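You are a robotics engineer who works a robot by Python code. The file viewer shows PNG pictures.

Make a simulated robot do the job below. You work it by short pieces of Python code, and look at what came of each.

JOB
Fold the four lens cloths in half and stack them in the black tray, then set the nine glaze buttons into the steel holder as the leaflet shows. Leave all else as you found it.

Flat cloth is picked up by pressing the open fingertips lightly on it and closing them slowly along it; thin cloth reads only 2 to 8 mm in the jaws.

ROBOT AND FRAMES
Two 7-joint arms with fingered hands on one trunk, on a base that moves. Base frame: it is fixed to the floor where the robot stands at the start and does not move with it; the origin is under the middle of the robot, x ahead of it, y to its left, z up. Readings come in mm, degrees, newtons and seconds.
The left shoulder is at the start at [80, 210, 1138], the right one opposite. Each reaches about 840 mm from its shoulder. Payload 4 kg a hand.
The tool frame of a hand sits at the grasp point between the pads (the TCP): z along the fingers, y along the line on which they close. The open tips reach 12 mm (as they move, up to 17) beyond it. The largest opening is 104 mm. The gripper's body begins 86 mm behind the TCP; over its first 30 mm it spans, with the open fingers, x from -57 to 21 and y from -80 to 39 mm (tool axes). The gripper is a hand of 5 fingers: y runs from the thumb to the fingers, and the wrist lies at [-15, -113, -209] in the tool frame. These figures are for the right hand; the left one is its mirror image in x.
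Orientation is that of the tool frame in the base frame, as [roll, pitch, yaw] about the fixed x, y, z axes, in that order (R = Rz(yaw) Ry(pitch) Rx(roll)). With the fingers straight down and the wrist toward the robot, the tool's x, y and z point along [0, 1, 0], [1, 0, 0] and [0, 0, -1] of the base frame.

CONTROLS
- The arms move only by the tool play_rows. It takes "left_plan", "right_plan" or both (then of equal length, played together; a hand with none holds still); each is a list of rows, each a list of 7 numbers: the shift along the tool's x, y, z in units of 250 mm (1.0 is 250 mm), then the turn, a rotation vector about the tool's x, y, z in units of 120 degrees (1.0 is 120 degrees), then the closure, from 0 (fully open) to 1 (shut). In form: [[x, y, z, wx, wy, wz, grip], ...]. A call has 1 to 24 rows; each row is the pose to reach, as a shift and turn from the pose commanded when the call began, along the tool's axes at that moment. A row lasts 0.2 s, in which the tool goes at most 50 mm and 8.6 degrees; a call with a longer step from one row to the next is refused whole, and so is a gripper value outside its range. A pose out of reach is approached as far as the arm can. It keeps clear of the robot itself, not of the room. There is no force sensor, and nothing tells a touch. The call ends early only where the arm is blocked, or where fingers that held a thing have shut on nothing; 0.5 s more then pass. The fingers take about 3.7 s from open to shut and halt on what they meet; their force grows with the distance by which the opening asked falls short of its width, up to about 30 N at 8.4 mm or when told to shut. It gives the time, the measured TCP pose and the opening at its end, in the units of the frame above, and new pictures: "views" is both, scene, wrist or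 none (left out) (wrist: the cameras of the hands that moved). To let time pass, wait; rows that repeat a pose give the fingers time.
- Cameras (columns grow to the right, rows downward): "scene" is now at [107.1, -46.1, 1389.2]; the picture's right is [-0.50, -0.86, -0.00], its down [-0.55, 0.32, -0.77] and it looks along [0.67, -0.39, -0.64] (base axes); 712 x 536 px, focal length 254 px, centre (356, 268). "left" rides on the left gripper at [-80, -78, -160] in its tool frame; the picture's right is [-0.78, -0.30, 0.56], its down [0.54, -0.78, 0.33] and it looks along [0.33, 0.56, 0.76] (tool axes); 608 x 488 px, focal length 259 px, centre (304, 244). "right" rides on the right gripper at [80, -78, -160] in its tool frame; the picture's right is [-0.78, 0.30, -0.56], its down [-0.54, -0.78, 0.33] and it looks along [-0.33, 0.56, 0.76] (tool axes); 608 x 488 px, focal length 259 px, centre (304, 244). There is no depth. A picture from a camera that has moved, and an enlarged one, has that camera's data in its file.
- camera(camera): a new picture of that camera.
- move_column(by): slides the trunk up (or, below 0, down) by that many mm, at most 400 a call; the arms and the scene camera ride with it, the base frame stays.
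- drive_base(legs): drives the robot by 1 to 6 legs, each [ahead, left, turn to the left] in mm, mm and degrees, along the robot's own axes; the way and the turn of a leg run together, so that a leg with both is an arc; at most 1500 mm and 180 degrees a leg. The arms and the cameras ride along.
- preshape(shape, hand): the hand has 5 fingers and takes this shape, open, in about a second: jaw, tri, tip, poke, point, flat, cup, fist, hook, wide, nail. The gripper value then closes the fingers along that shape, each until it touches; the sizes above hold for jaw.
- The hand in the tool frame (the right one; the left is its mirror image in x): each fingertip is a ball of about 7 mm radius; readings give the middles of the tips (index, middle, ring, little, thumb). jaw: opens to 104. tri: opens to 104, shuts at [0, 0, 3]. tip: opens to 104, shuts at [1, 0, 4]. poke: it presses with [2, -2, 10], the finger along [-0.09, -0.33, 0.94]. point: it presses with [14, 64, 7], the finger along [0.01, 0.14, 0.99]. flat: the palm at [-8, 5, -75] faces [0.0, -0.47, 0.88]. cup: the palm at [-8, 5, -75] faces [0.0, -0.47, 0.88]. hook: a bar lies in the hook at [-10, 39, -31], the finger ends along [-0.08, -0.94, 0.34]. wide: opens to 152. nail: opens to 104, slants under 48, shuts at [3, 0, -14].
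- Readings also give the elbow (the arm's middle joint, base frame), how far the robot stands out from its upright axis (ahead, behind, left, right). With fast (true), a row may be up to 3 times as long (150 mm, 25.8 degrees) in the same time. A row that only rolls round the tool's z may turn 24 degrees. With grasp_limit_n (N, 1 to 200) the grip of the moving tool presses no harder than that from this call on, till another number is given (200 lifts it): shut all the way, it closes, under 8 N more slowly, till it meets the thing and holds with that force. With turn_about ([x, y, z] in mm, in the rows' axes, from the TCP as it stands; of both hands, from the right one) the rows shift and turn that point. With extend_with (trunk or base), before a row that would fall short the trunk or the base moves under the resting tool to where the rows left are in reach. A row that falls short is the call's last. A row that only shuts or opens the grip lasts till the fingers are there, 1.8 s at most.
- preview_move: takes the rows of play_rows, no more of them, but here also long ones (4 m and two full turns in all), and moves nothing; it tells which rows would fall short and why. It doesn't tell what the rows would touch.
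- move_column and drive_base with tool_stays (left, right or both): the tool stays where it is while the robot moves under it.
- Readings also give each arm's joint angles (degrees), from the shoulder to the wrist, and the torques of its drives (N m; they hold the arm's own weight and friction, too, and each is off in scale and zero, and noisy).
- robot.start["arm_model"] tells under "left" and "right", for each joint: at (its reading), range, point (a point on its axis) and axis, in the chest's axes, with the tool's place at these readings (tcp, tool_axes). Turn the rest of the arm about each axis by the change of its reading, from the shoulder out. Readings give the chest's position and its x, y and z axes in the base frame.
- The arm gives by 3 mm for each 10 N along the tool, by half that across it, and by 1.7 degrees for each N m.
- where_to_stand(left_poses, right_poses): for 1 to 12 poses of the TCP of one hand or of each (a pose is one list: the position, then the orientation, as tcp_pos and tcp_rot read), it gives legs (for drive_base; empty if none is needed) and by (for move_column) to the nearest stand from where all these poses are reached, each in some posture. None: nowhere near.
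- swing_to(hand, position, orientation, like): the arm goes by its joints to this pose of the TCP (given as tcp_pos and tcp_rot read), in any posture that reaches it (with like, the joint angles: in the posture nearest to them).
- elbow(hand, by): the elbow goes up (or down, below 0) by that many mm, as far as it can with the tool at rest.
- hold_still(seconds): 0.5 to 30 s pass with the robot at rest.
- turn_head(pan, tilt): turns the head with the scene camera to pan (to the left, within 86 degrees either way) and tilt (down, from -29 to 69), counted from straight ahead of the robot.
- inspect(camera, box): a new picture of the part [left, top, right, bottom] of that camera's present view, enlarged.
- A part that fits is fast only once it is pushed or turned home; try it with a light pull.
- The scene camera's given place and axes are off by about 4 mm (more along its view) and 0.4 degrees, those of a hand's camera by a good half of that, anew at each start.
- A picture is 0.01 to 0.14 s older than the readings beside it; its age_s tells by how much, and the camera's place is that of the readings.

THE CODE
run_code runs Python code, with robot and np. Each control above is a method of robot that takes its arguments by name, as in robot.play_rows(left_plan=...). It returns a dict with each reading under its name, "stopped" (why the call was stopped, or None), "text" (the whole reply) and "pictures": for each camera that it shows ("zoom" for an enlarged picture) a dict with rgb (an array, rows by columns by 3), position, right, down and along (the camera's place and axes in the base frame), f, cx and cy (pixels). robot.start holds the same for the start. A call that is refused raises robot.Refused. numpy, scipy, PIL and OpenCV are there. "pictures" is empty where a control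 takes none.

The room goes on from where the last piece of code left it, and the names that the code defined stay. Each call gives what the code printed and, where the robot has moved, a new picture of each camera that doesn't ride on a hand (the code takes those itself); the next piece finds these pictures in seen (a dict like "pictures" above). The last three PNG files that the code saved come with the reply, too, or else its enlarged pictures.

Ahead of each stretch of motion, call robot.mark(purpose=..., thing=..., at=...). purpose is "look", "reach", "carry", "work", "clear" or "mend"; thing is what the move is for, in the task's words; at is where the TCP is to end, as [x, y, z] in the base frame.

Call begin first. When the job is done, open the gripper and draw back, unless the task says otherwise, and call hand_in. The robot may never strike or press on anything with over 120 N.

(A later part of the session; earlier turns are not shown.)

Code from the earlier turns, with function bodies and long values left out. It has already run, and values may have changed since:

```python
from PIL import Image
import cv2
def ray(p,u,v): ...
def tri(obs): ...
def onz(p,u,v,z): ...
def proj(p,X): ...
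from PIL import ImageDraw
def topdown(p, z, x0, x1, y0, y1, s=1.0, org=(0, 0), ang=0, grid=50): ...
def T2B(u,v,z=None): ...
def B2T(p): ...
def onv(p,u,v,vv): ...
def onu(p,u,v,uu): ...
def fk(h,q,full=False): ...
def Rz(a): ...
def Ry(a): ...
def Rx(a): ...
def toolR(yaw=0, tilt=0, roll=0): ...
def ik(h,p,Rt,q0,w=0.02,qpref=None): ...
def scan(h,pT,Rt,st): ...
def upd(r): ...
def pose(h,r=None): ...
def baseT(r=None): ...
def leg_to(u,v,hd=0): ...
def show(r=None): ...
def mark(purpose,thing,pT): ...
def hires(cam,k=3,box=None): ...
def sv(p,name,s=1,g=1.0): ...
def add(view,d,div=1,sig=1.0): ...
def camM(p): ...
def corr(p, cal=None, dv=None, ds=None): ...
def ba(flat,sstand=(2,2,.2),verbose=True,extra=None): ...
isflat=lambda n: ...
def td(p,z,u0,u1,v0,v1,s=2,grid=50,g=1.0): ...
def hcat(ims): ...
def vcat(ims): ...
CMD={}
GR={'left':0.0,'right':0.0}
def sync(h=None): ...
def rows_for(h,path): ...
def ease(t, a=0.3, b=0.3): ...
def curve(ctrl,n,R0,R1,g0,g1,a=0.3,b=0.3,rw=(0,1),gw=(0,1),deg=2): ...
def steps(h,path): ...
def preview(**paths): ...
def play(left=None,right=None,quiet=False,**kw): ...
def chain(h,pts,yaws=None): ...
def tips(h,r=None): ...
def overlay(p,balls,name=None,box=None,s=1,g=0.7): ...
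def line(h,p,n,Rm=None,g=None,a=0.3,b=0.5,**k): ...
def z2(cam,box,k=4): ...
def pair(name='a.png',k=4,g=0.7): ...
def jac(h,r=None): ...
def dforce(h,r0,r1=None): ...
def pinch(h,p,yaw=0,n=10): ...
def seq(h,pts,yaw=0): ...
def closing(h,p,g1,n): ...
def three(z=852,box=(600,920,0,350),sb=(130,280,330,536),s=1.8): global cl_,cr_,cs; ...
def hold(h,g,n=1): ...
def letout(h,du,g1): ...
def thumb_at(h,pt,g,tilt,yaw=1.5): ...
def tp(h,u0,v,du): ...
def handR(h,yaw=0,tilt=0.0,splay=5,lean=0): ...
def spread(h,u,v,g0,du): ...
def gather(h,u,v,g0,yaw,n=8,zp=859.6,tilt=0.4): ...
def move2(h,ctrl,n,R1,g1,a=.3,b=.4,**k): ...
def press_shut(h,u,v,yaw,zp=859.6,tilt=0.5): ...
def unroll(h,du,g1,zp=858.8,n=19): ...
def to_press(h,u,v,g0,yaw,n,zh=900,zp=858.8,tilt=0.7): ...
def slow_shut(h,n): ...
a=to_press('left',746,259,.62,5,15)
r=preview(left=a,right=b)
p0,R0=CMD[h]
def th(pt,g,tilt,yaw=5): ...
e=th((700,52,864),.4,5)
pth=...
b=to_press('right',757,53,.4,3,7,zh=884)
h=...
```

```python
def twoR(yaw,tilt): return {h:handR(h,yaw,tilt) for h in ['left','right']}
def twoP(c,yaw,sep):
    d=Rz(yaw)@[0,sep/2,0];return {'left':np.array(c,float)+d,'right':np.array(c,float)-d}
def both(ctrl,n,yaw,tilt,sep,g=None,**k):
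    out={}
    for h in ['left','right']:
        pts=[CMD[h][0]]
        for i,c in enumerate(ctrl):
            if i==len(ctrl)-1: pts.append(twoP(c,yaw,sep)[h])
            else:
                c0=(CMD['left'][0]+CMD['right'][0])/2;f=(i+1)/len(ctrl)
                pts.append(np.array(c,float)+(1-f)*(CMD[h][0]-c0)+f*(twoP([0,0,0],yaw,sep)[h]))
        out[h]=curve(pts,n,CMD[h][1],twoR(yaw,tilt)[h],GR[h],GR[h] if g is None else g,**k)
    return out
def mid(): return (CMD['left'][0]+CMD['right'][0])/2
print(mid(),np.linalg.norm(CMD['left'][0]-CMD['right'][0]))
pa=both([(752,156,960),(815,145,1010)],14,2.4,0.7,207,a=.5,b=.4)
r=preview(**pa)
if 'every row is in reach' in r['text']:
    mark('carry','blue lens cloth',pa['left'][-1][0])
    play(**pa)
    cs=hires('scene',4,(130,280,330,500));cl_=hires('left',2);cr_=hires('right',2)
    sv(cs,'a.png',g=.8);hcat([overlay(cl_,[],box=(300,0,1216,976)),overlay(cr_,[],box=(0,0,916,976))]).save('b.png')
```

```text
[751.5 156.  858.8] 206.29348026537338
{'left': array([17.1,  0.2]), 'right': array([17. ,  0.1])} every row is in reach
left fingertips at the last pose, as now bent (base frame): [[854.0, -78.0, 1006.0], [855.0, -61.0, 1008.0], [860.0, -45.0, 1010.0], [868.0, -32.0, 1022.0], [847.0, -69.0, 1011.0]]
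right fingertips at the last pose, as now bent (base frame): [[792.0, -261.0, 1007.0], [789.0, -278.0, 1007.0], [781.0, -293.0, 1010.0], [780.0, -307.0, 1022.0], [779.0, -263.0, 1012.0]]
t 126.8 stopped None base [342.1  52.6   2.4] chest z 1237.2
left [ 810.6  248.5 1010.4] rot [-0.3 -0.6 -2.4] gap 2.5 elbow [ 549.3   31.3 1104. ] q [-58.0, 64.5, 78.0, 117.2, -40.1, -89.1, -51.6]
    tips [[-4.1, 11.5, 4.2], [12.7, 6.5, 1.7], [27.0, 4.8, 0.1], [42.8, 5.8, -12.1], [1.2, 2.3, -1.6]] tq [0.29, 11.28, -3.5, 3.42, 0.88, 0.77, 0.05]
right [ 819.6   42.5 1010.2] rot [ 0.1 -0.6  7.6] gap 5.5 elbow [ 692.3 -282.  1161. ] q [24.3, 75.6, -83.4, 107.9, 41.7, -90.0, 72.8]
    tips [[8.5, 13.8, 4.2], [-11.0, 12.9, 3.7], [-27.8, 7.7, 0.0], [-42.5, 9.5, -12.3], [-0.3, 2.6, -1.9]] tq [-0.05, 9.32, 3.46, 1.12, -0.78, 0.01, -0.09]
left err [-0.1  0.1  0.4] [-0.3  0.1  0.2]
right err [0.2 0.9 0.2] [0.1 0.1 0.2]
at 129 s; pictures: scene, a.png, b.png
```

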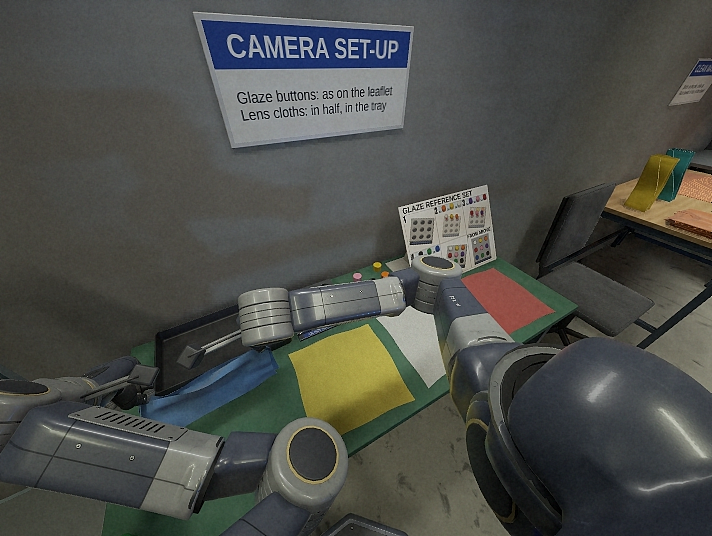

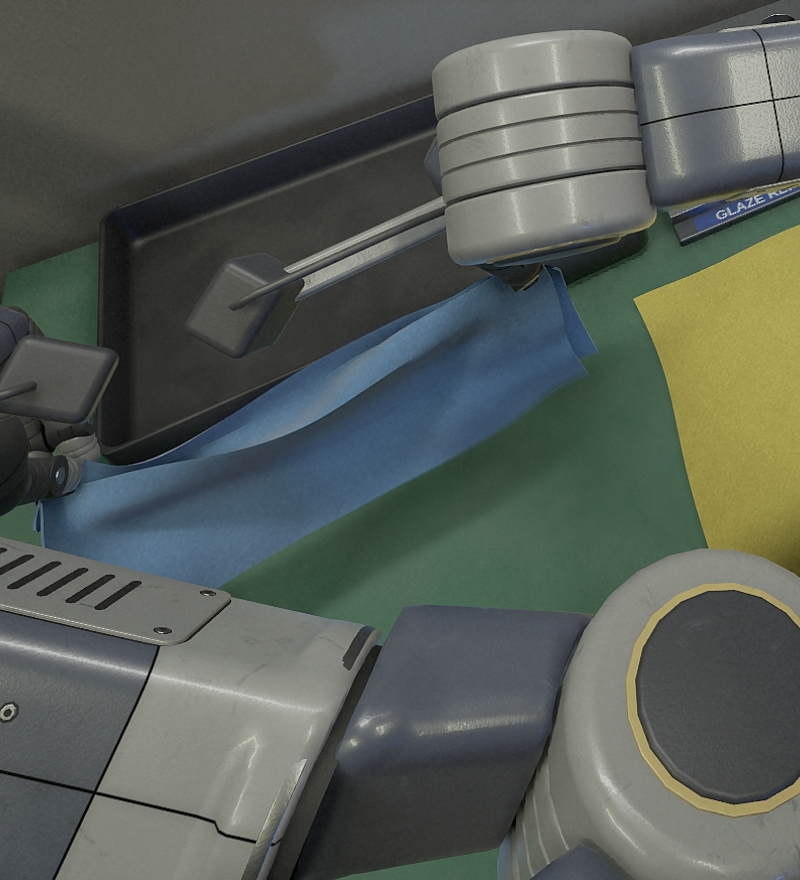

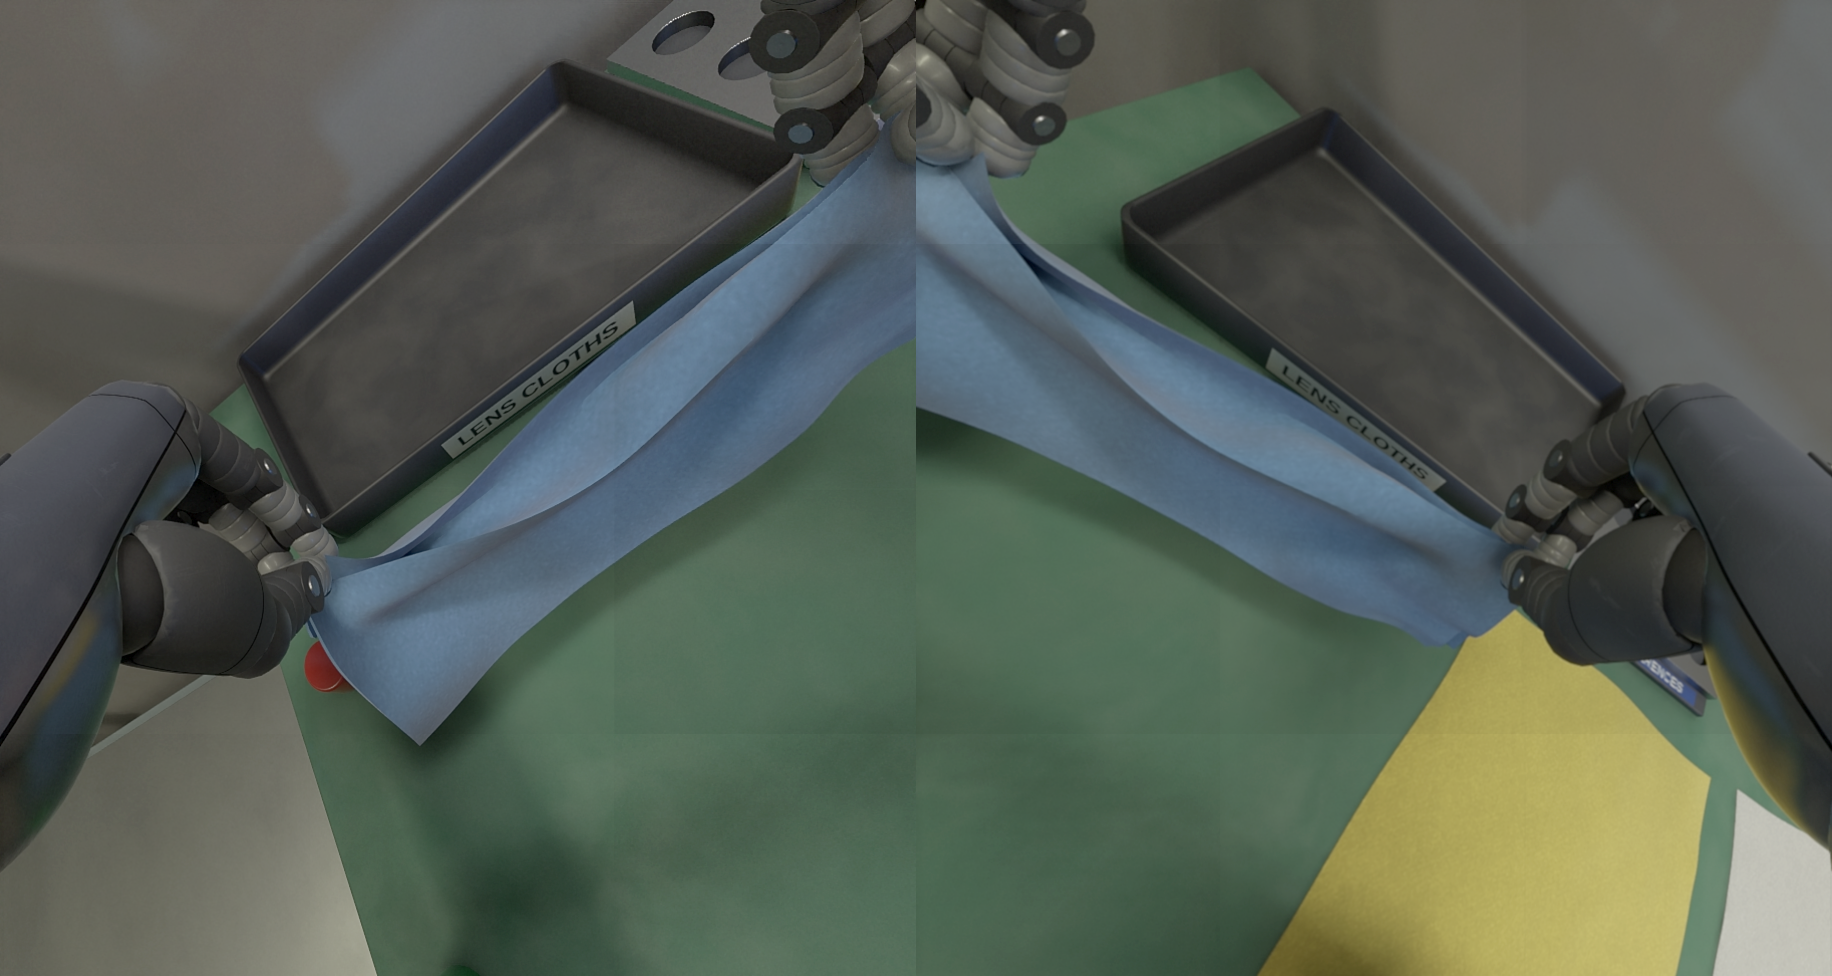

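```python
qs,ql,qr=corr(cs),corr(cl_),corr(cr_)
print('NR',*tri([(qs,588,375),(qr,539,647)]))
print('FR',*tri([(qs,597,352),(qr,556,637)]))
def vplane(p,u0,yaw,v0,v1,z0,z1,s=2.5,g=.7):
    q=corr(p);V,Zz=np.meshgrid(np.arange(v1,v0,-1/s),np.arange(z1,z0,-1/s))
    W=np.stack([u0-np.tan(np.radians(yaw))*(V-145),V,Zz],-1);uv=proj(q,W).astype(np.float32)
    im=cv2.remap((255*(p['rgb']/255.)**g).astype(np.uint8),uv[...,0]-.5,uv[...,1]-.5,cv2.INTER_CUBIC);I=Image.fromarray(im);d=ImageDraw.Draw(I,'RGBA')
    for z in range(int(np.ceil(z0/25)*25),int(z1),25): d.line([(0,(z1-z)*s),(I.width,(z1-z)*s)],fill=(255,255,255,60));d.text((2,(z1-z)*s),str(z),fill='yellow')
    for v in range(int(np.ceil(v0/50)*50),int(v1),50): d.line([((v1-v)*s,0),((v1-v)*s,I.height)],fill=(255,255,255,60));d.text(((v1-v)*s,2),str(v),fill='cyan')
    return I
vcat([hcat([vplane(p,uu,2.4,-10,310,850,1040,1.9) for p in (cs,cl_,cr_)]) for uu in (800,815)]).save('a.png')
```

```text
NR [806.1  26.4 933.6] [7.0, 7.0]
FR [817.2  19.1 931.8] [5.4, 5.4]
at 129 s; pictures: a.png
```

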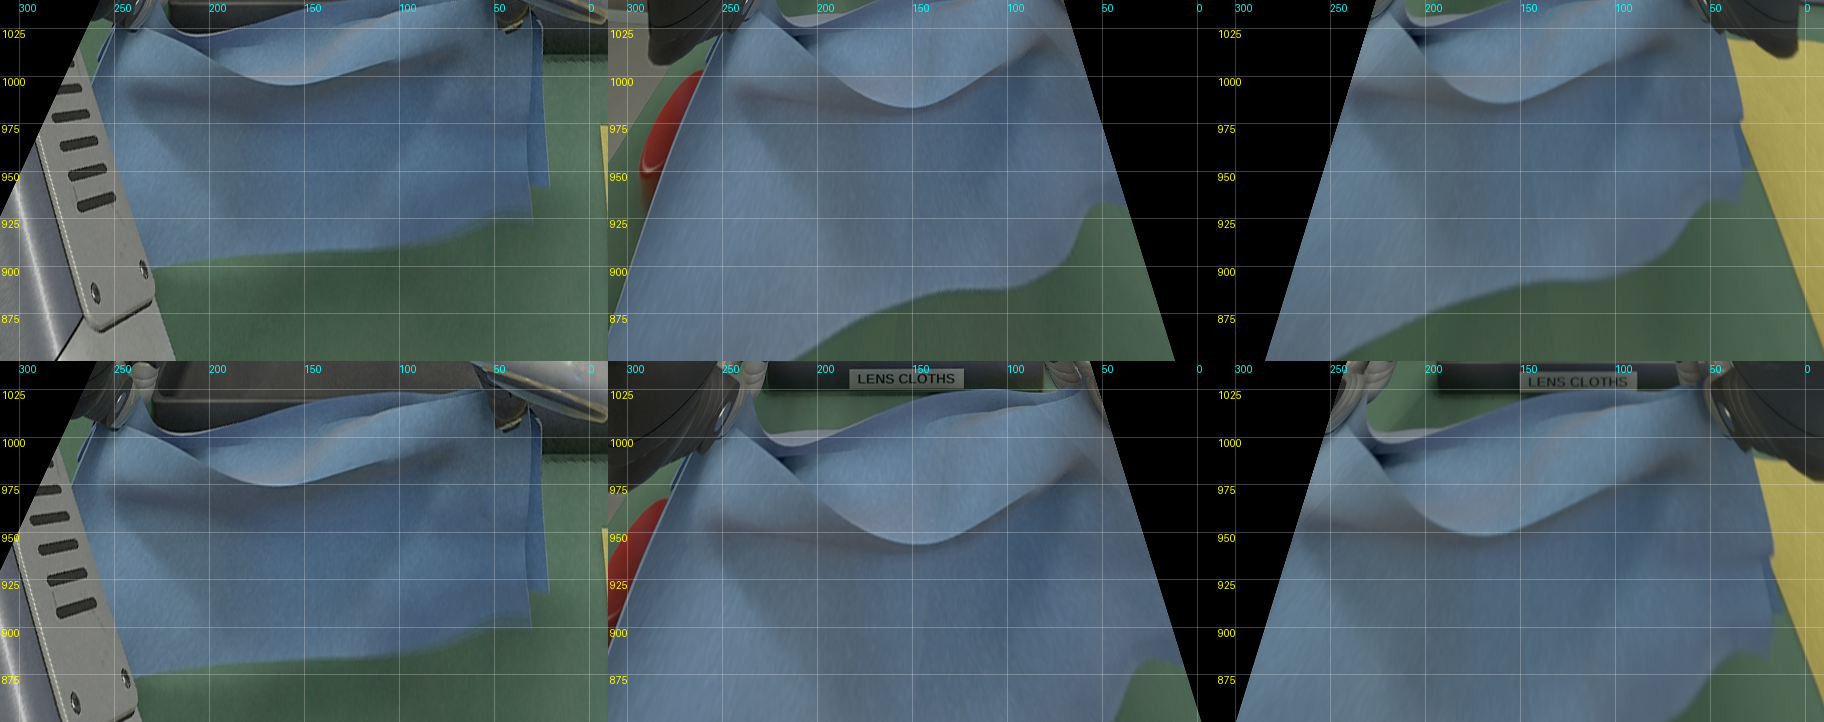

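```python
vcat([hcat([td(p,z,890,1140,-60,330,1.6,g=0.6,grid=25) for p in (cs,cl_,cr_)]) for z in (889,855)]).save('a.png')
```

```text
at 129 s; pictures: a.png
```

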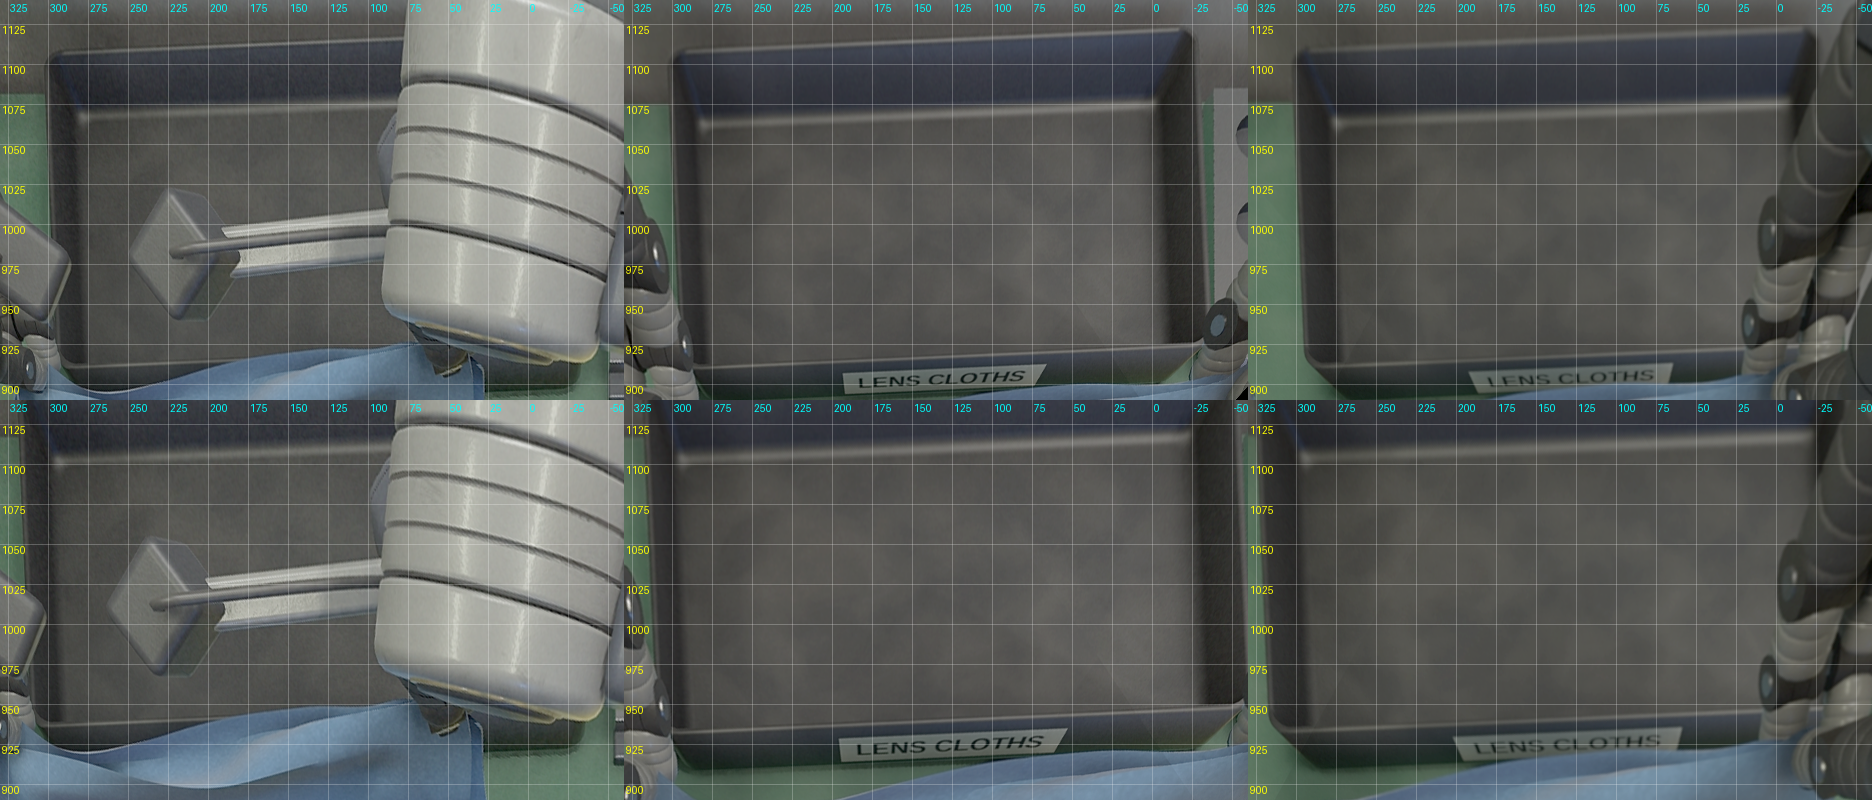

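```python
def trayv(u): return 135.5+(u-1050)*0.042
def tc(u,z): return (u,trayv(u),z)
pa=both([tc(890,975),tc(970,950),tc(1018,897),tc(1047,873)],20,2.4,0.7,207,a=.2,b=.55)
print(np.array([(a[0]+b[0])/2 for a,b in zip(pa['left'],pa['right'])])[:,[0,2]].T)
r=preview(**pa)
def look3(z=860,box=(890,1140,-60,330),sb=(140,270,310,420),s=1.6):
    global cs,cl_,cr_
    cs=hires('scene',4,sb);cl_=hires('left',2);cr_=hires('right',2)
    hcat([td(p,z,*box,s,g=.75,grid=25) for p in (cs,cl_,cr_)]).save('a.png')
    hcat([overlay(cl_,[],box=(300,0,1216,976)),overlay(cr_,[],box=(0,0,916,976))]).save('b.png')
if 'every row is in reach' in r['text']:
    mark('carry','blue lens cloth',pa['left'][-1][0])
    play(**pa);look3()
```

```text
[[ 820.1  830.1  843.9  859.9  876.5  893.1  910.   927.1  944.2  960.5  975.4  988.5  999.5 1009.8 1019.4 1027.8 1035.  1040.7 1044.7 1047. ]
 [1007.6 1003.   996.7  989.7  982.6  975.8  969.3  963.4  957.4  949.7  940.2  929.2  917.5  906.8  897.5  889.6  883.2  878.3  874.9  873. ]]
{'left': array([18.1,  0. ]), 'right': array([18.1,  0. ])} every row is in reach
left fingertips at the last pose, as now bent (base frame): [[1066.0, -173.0, 869.0], [1067.0, -156.0, 871.0], [1072.0, -141.0, 873.0], [1080.0, -128.0, 885.0], [1059.0, -164.0, 874.0]]
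right fingertips at the last pose, as now bent (base frame): [[1005.0, -354.0, 868.0], [999.0, -372.0, 869.0], [989.0, -387.0, 873.0], [987.0, -402.0, 885.0], [992.0, -359.0, 874.0]]
t 134.4 stopped None base [342.1  52.6   2.4] chest z 1237.6
left [1042.6  238.2  872.3] rot [-0.3 -0.7 -2.4] gap 2.5 elbow [ 651.5  134.4 1106. ] q [-27.0, 64.9, 75.0, 47.8, -42.6, -49.9, -31.5]
    tips [[-4.1, 11.5, 4.2], [12.7, 6.5, 1.7], [27.0, 4.8, 0.1], [42.8, 5.8, -12.1], [1.2, 2.3, -1.6]] tq [0.49, 19.66, -3.19, 4.75, 0.35, 0.85, 0.06]
right [1051.7   32.9  872.7] rot [ 0.1 -0.6  7.5] gap 5.5 elbow [ 709.6 -190.1 1132. ] q [5.5, 69.9, -82.4, 39.8, 47.4, -47.9, 40.6]
    tips [[8.5, 13.8, 4.2], [-11.0, 12.9, 3.7], [-27.8, 7.7, 0.0], [-42.5, 9.5, -12.3], [-0.3, 2.6, -1.9]] tq [0.08, 14.06, 2.16, 1.76, -0.23, 0.34, -0.22]
left err [-0.  -0.6 -0.7] [-0.3  0.   0.2]
right err [ 0.3  0.9 -0.3] [0.1 0.1 0.1]
at 134 s; pictures: scene, a.png, b.png
```

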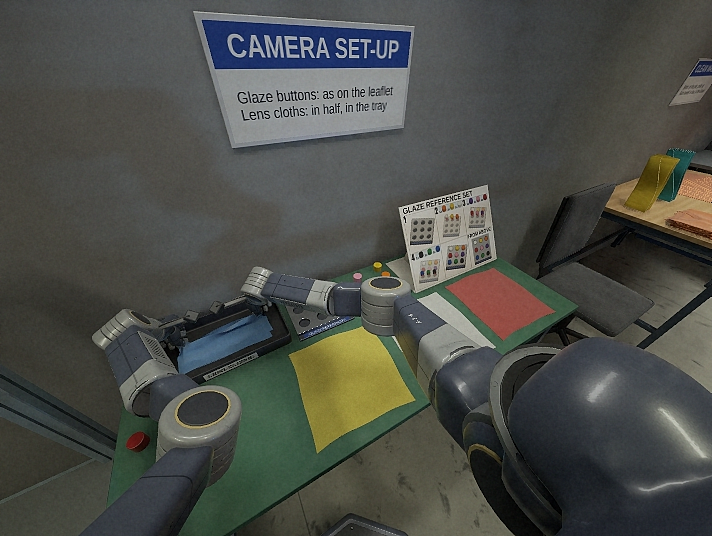

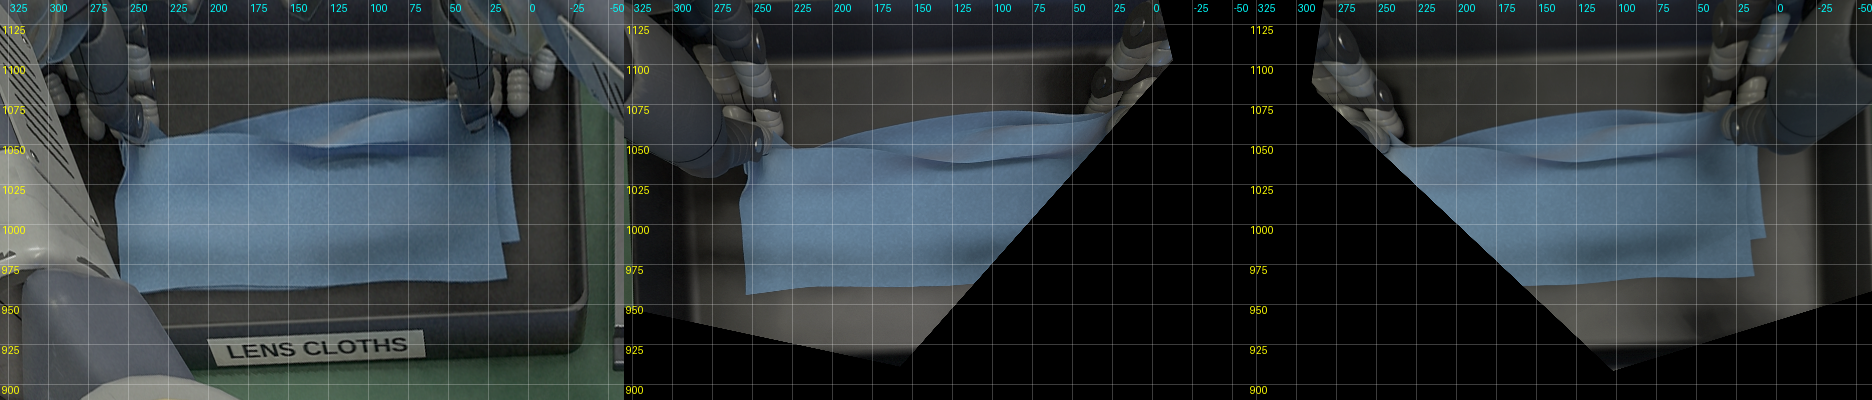

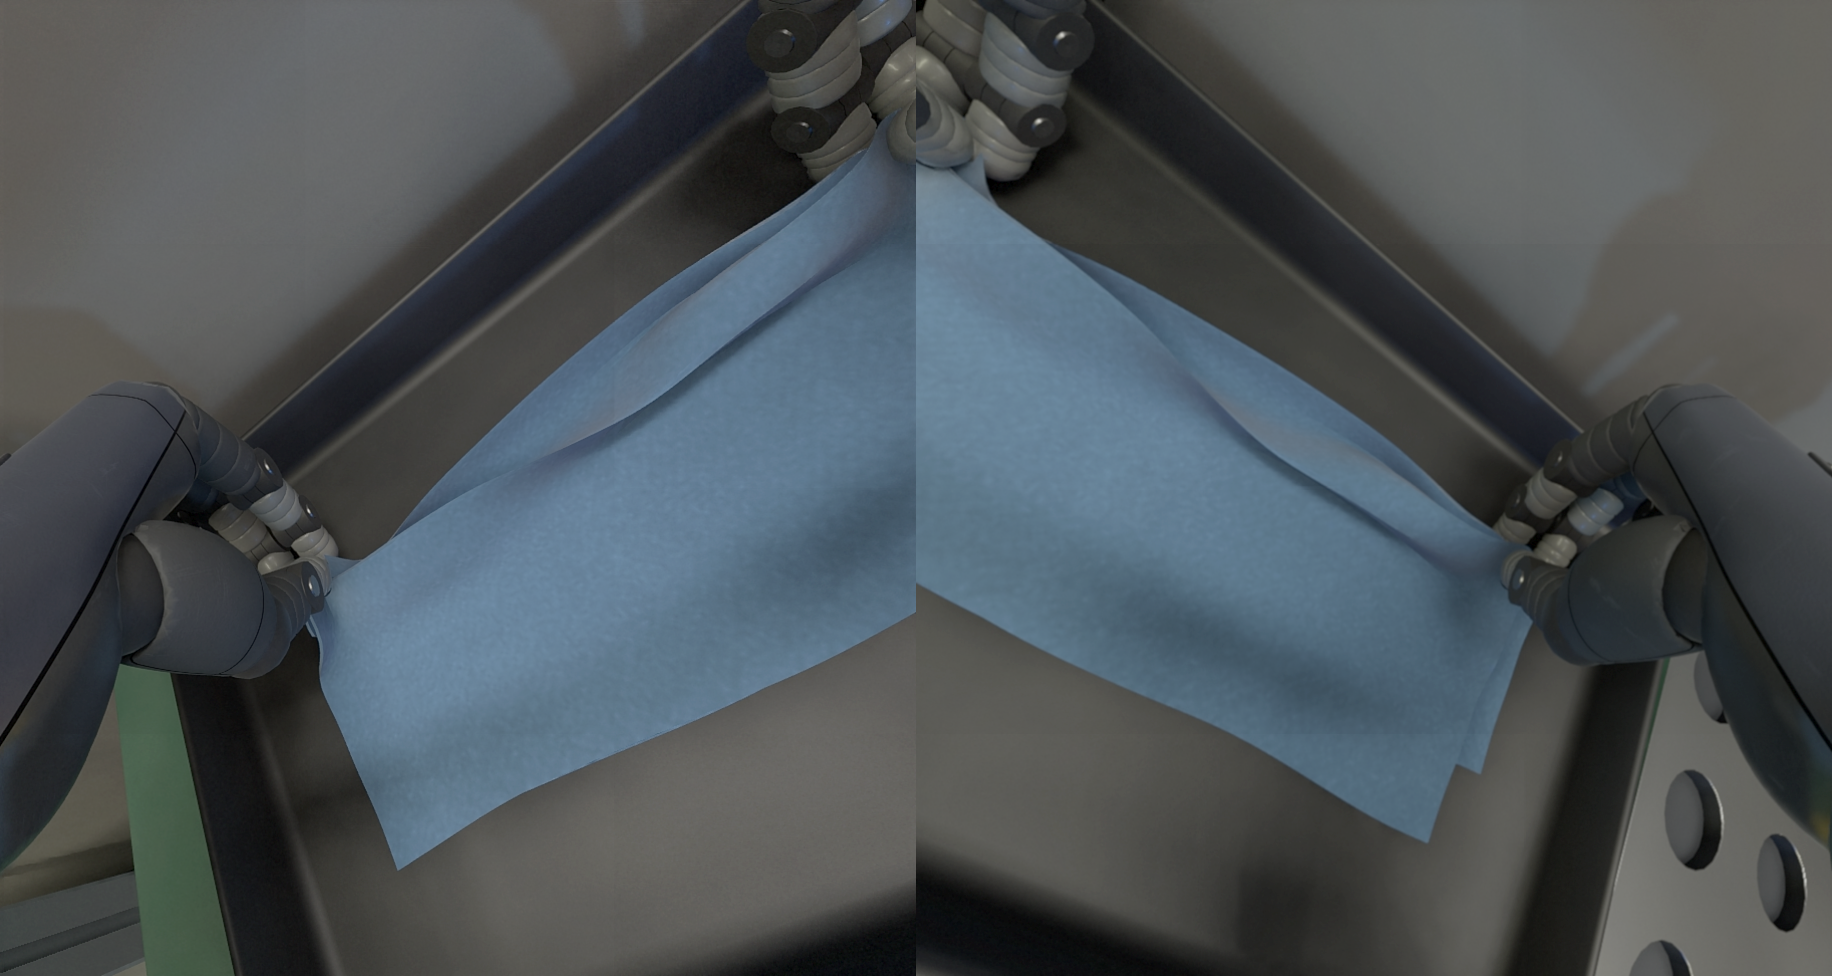

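```python
def release(h,fw=12):
    p,Rm=CMD[h];d=Rz(2.4)@[1,0,0]
    return [(p+d*a*fw+[0,0,z],Rm,g) for a,z,g in [(.1,.5,.9),(.35,1.5,.84),(.7,3,.8),(.95,5,.78),(1.1,9,.77),(1.25,16,.76),(1.25,28,.74),(1,45,.7)]]
a=release('left');b=release('right')
ea=np.array([985,205,975.]);eb=np.array([990,-8,975.])
a+=curve([a[-1][0],a[-1][0]+[-10,-5,40],ea],5,a[-1][1],a[-1][1],.7,.5,0,.4);b+=curve([b[-1][0],b[-1][0]+[-10,-5,40],eb],5,b[-1][1],b[-1][1],.7,.5,0,.4)
r=preview(left=a,right=b)
if 'every row is in reach' in r['text']:
    mark('clear','blue lens cloth',ea)
    play(left=a,right=b);look3()
```

```text
{'left': array([23.2,  0. ]), 'right': array([24.4,  0. ])} every row is in reach
left fingertips at the last pose, as now bent (base frame): [[1000.0, -183.0, 972.0], [1001.0, -166.0, 973.0], [1006.0, -150.0, 975.0], [1014.0, -137.0, 987.0], [993.0, -174.0, 976.0]]
right fingertips at the last pose, as now bent (base frame): [[933.0, -368.0, 970.0], [928.0, -386.0, 971.0], [918.0, -401.0, 975.0], [916.0, -416.0, 987.0], [921.0, -373.0, 976.0]]
t 138.2 stopped None base [342.1  52.6   2.4] chest z 1237.7
left [985.1 204.5 975.7] rot [-0.3 -0.7 -2.4] gap 50.9 elbow [ 615.5   70.6 1127. ] q [-42.4, 69.5, 72.9, 73.7, -45.2, -67.2, -33.0]
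    tips [[-6.3, 32.7, 4.4], [10.9, 33.0, 3.7], [27.9, 33.5, 0.4], [42.4, 34.9, -11.5], [-0.5, -33.1, 3.0]] tq [0.25, 17.85, -4.32, 3.62, 0.61, 0.81, 0.09]
right [990.6  -6.8 975. ] rot [ 0.1 -0.6  7.6] gap 51.0 elbow [ 694.9 -277.7 1165. ] q [23.3, 76.4, -82.3, 72.0, 47.9, -65.6, 47.4]
    tips [[5.4, 32.7, 3.4], [-10.6, 33.9, 3.9], [-28.2, 33.5, -0.4], [-42.2, 36.1, -12.0], [0.1, -33.9, 3.4]] tq [-0.15, 12.38, 3.63, 1.77, -0.45, 0.51, -0.15]
left err [ 0.1 -0.5  0.7] [-0.3  0.   0.2]
right err [0.6 1.2 0. ] [0.1 0.1 0.2]
at 138 s; pictures: scene, a.png, b.png
```

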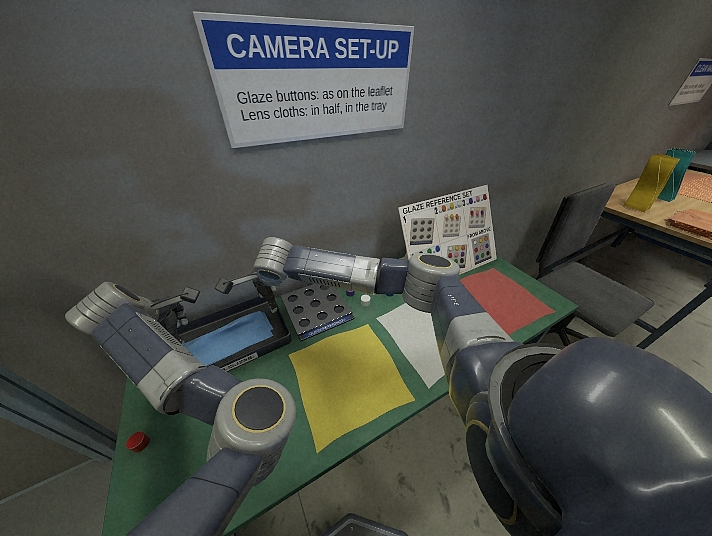

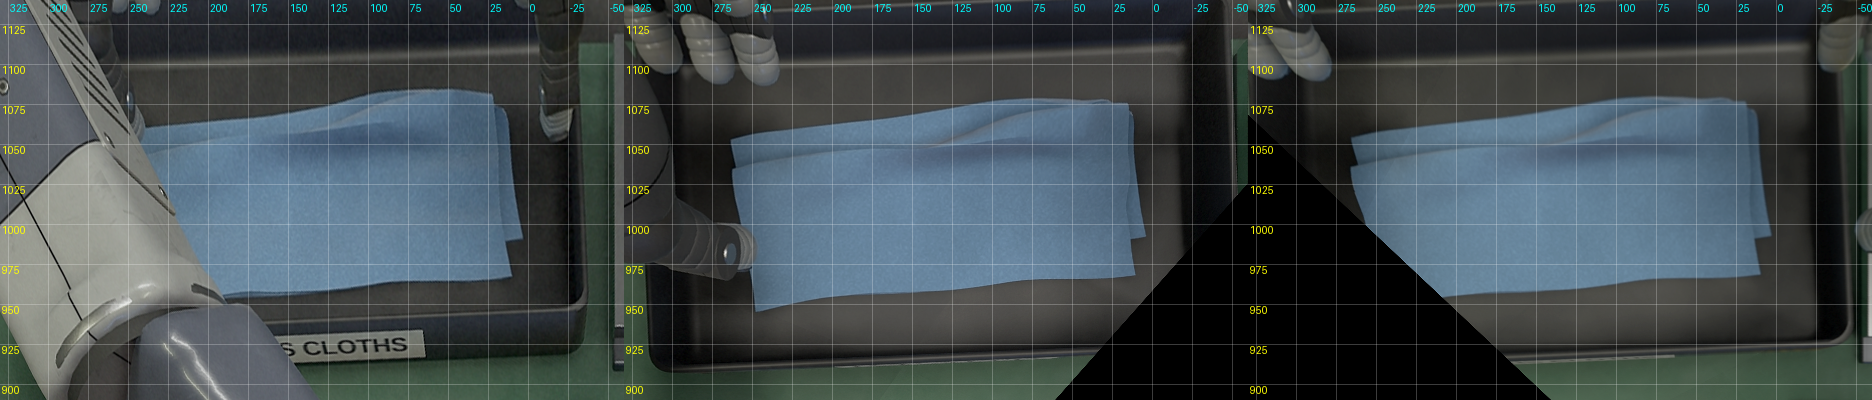

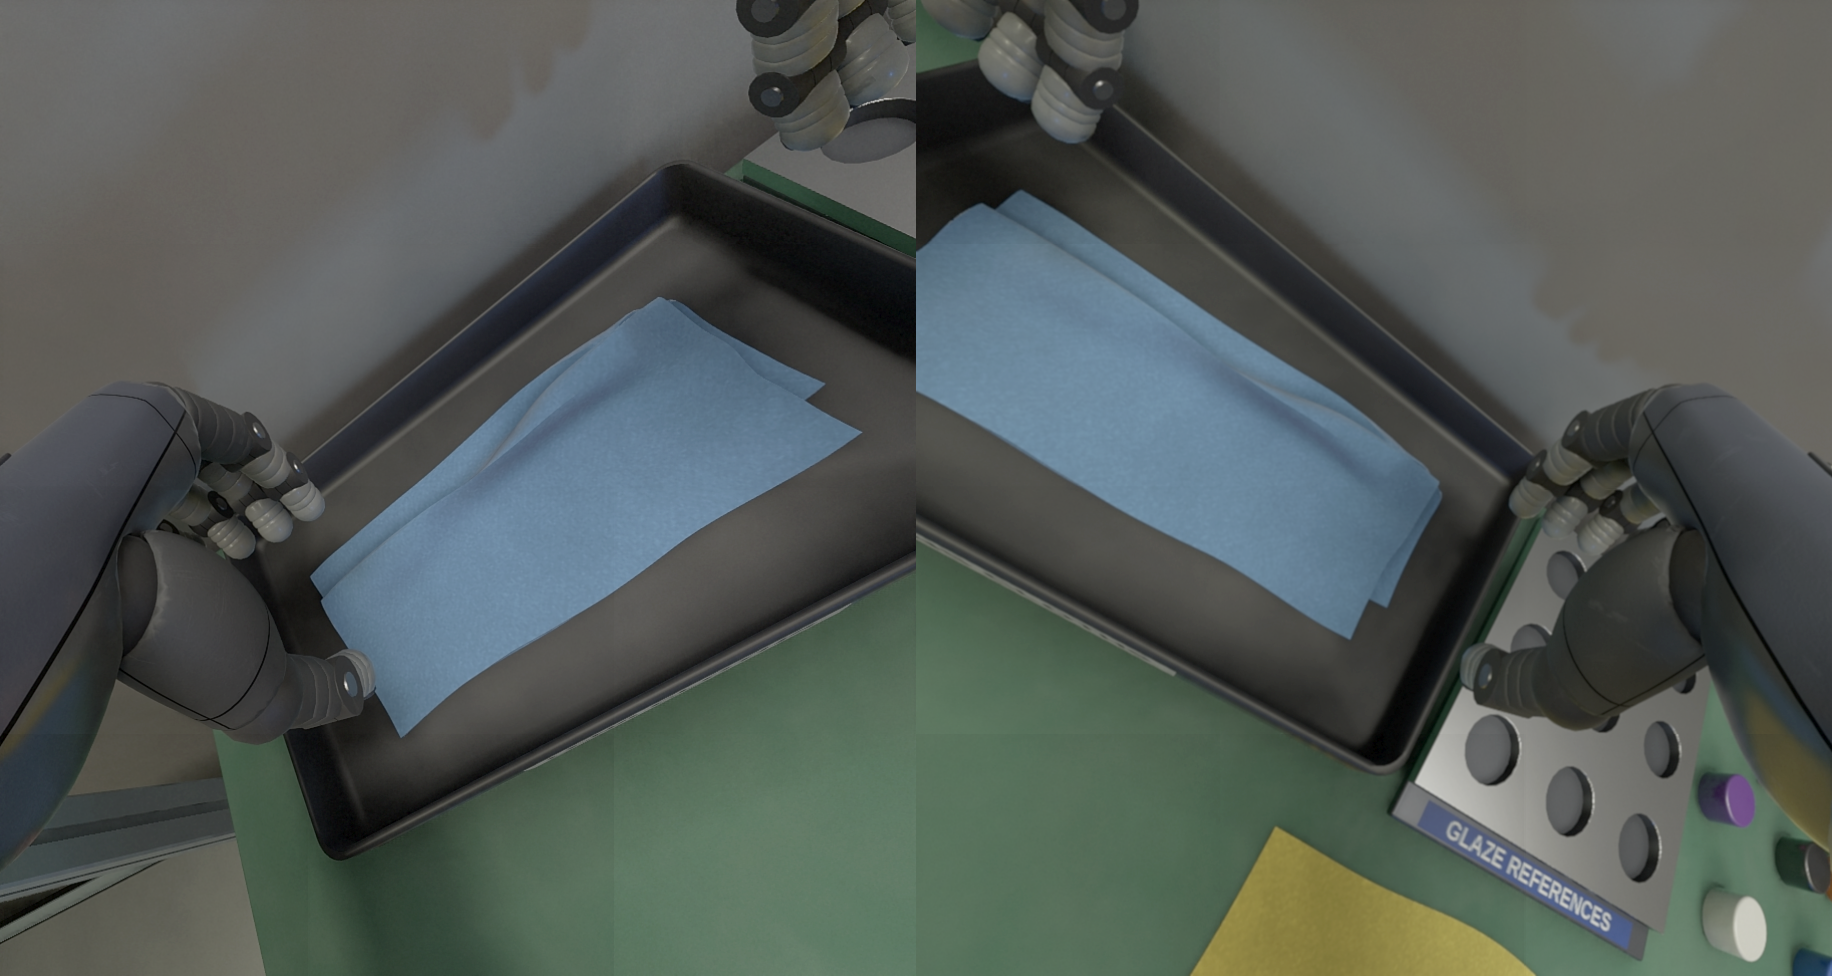

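```python
sync()
YC=np.array([756.5,-131.5]);YY=-3.0
pa=both([(830,-20,985),(YC[0],YC[1],950),(YC[0],YC[1],880)],14,YY,0.7,207,g=.25,a=.2,b=.4,gw=(0,.6))
r=preview(**pa)
if 'every row is in reach' in r['text']:
    mark('reach','yellow lens cloth',pa['left'][-1][0])
    play(**pa);three(box=(590,920,-300,40),sb=(270,300,440,470))
```

```text
{'left': array([33.7,  0.5]), 'right': array([34.2,  0.5])} every row is in reach
left fingertips at the last pose, as now bent (base frame): [[722.0, -328.0, 876.0], [731.0, -313.0, 876.0], [740.0, -299.0, 880.0], [748.0, -286.0, 892.0], [667.0, -289.0, 876.0]]
right fingertips at the last pose, as now bent (base frame): [[644.0, -501.0, 877.0], [638.0, -517.0, 877.0], [633.0, -533.0, 881.0], [630.0, -547.0, 893.0], [579.0, -484.0, 877.0]]
t 141.5 stopped None base [342.1  52.6   2.4] chest z 1237.5
left [760.5 -27.3 879.4] rot [-0.  -0.3 -8.3] gap 79.8 elbow [ 350.7   38.4 1051. ] q [-102.9, 51.7, 87.2, 94.2, -52.5, -57.4, 1.1]
    tips [[-6.6, 45.9, 4.1], [10.8, 45.5, 4.0], [28.2, 45.4, 0.4], [42.1, 46.8, -13.9], [-0.1, -47.1, 3.1]] tq [-0.02, 12.24, -4.04, 6.19, 0.0, 0.92, 0.07]
right [ 750.3 -234.8  880.7] rot [-0.2 -0.5  1.9] gap 77.7 elbow [ 387.4 -421.7 1107. ] q [97.6, 62.6, -114.3, 119.1, 32.1, -53.1, 37.9]
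    tips [[6.0, 46.3, 3.4], [-10.1, 46.6, 3.7], [-28.1, 45.8, 0.0], [-41.8, 44.7, -13.5], [-0.3, -46.6, 2.9]] tq [-0.26, 5.81, 3.23, 3.66, -0.27, 0.48, -0.1]
left err [-1.4  0.9 -0.6] [ 0.1  0.4 -0.3]
right err [-0.8  0.   0.7] [-0.2  0.2 -0.1]
at 142 s; pictures: scene, a.png, b.png
```

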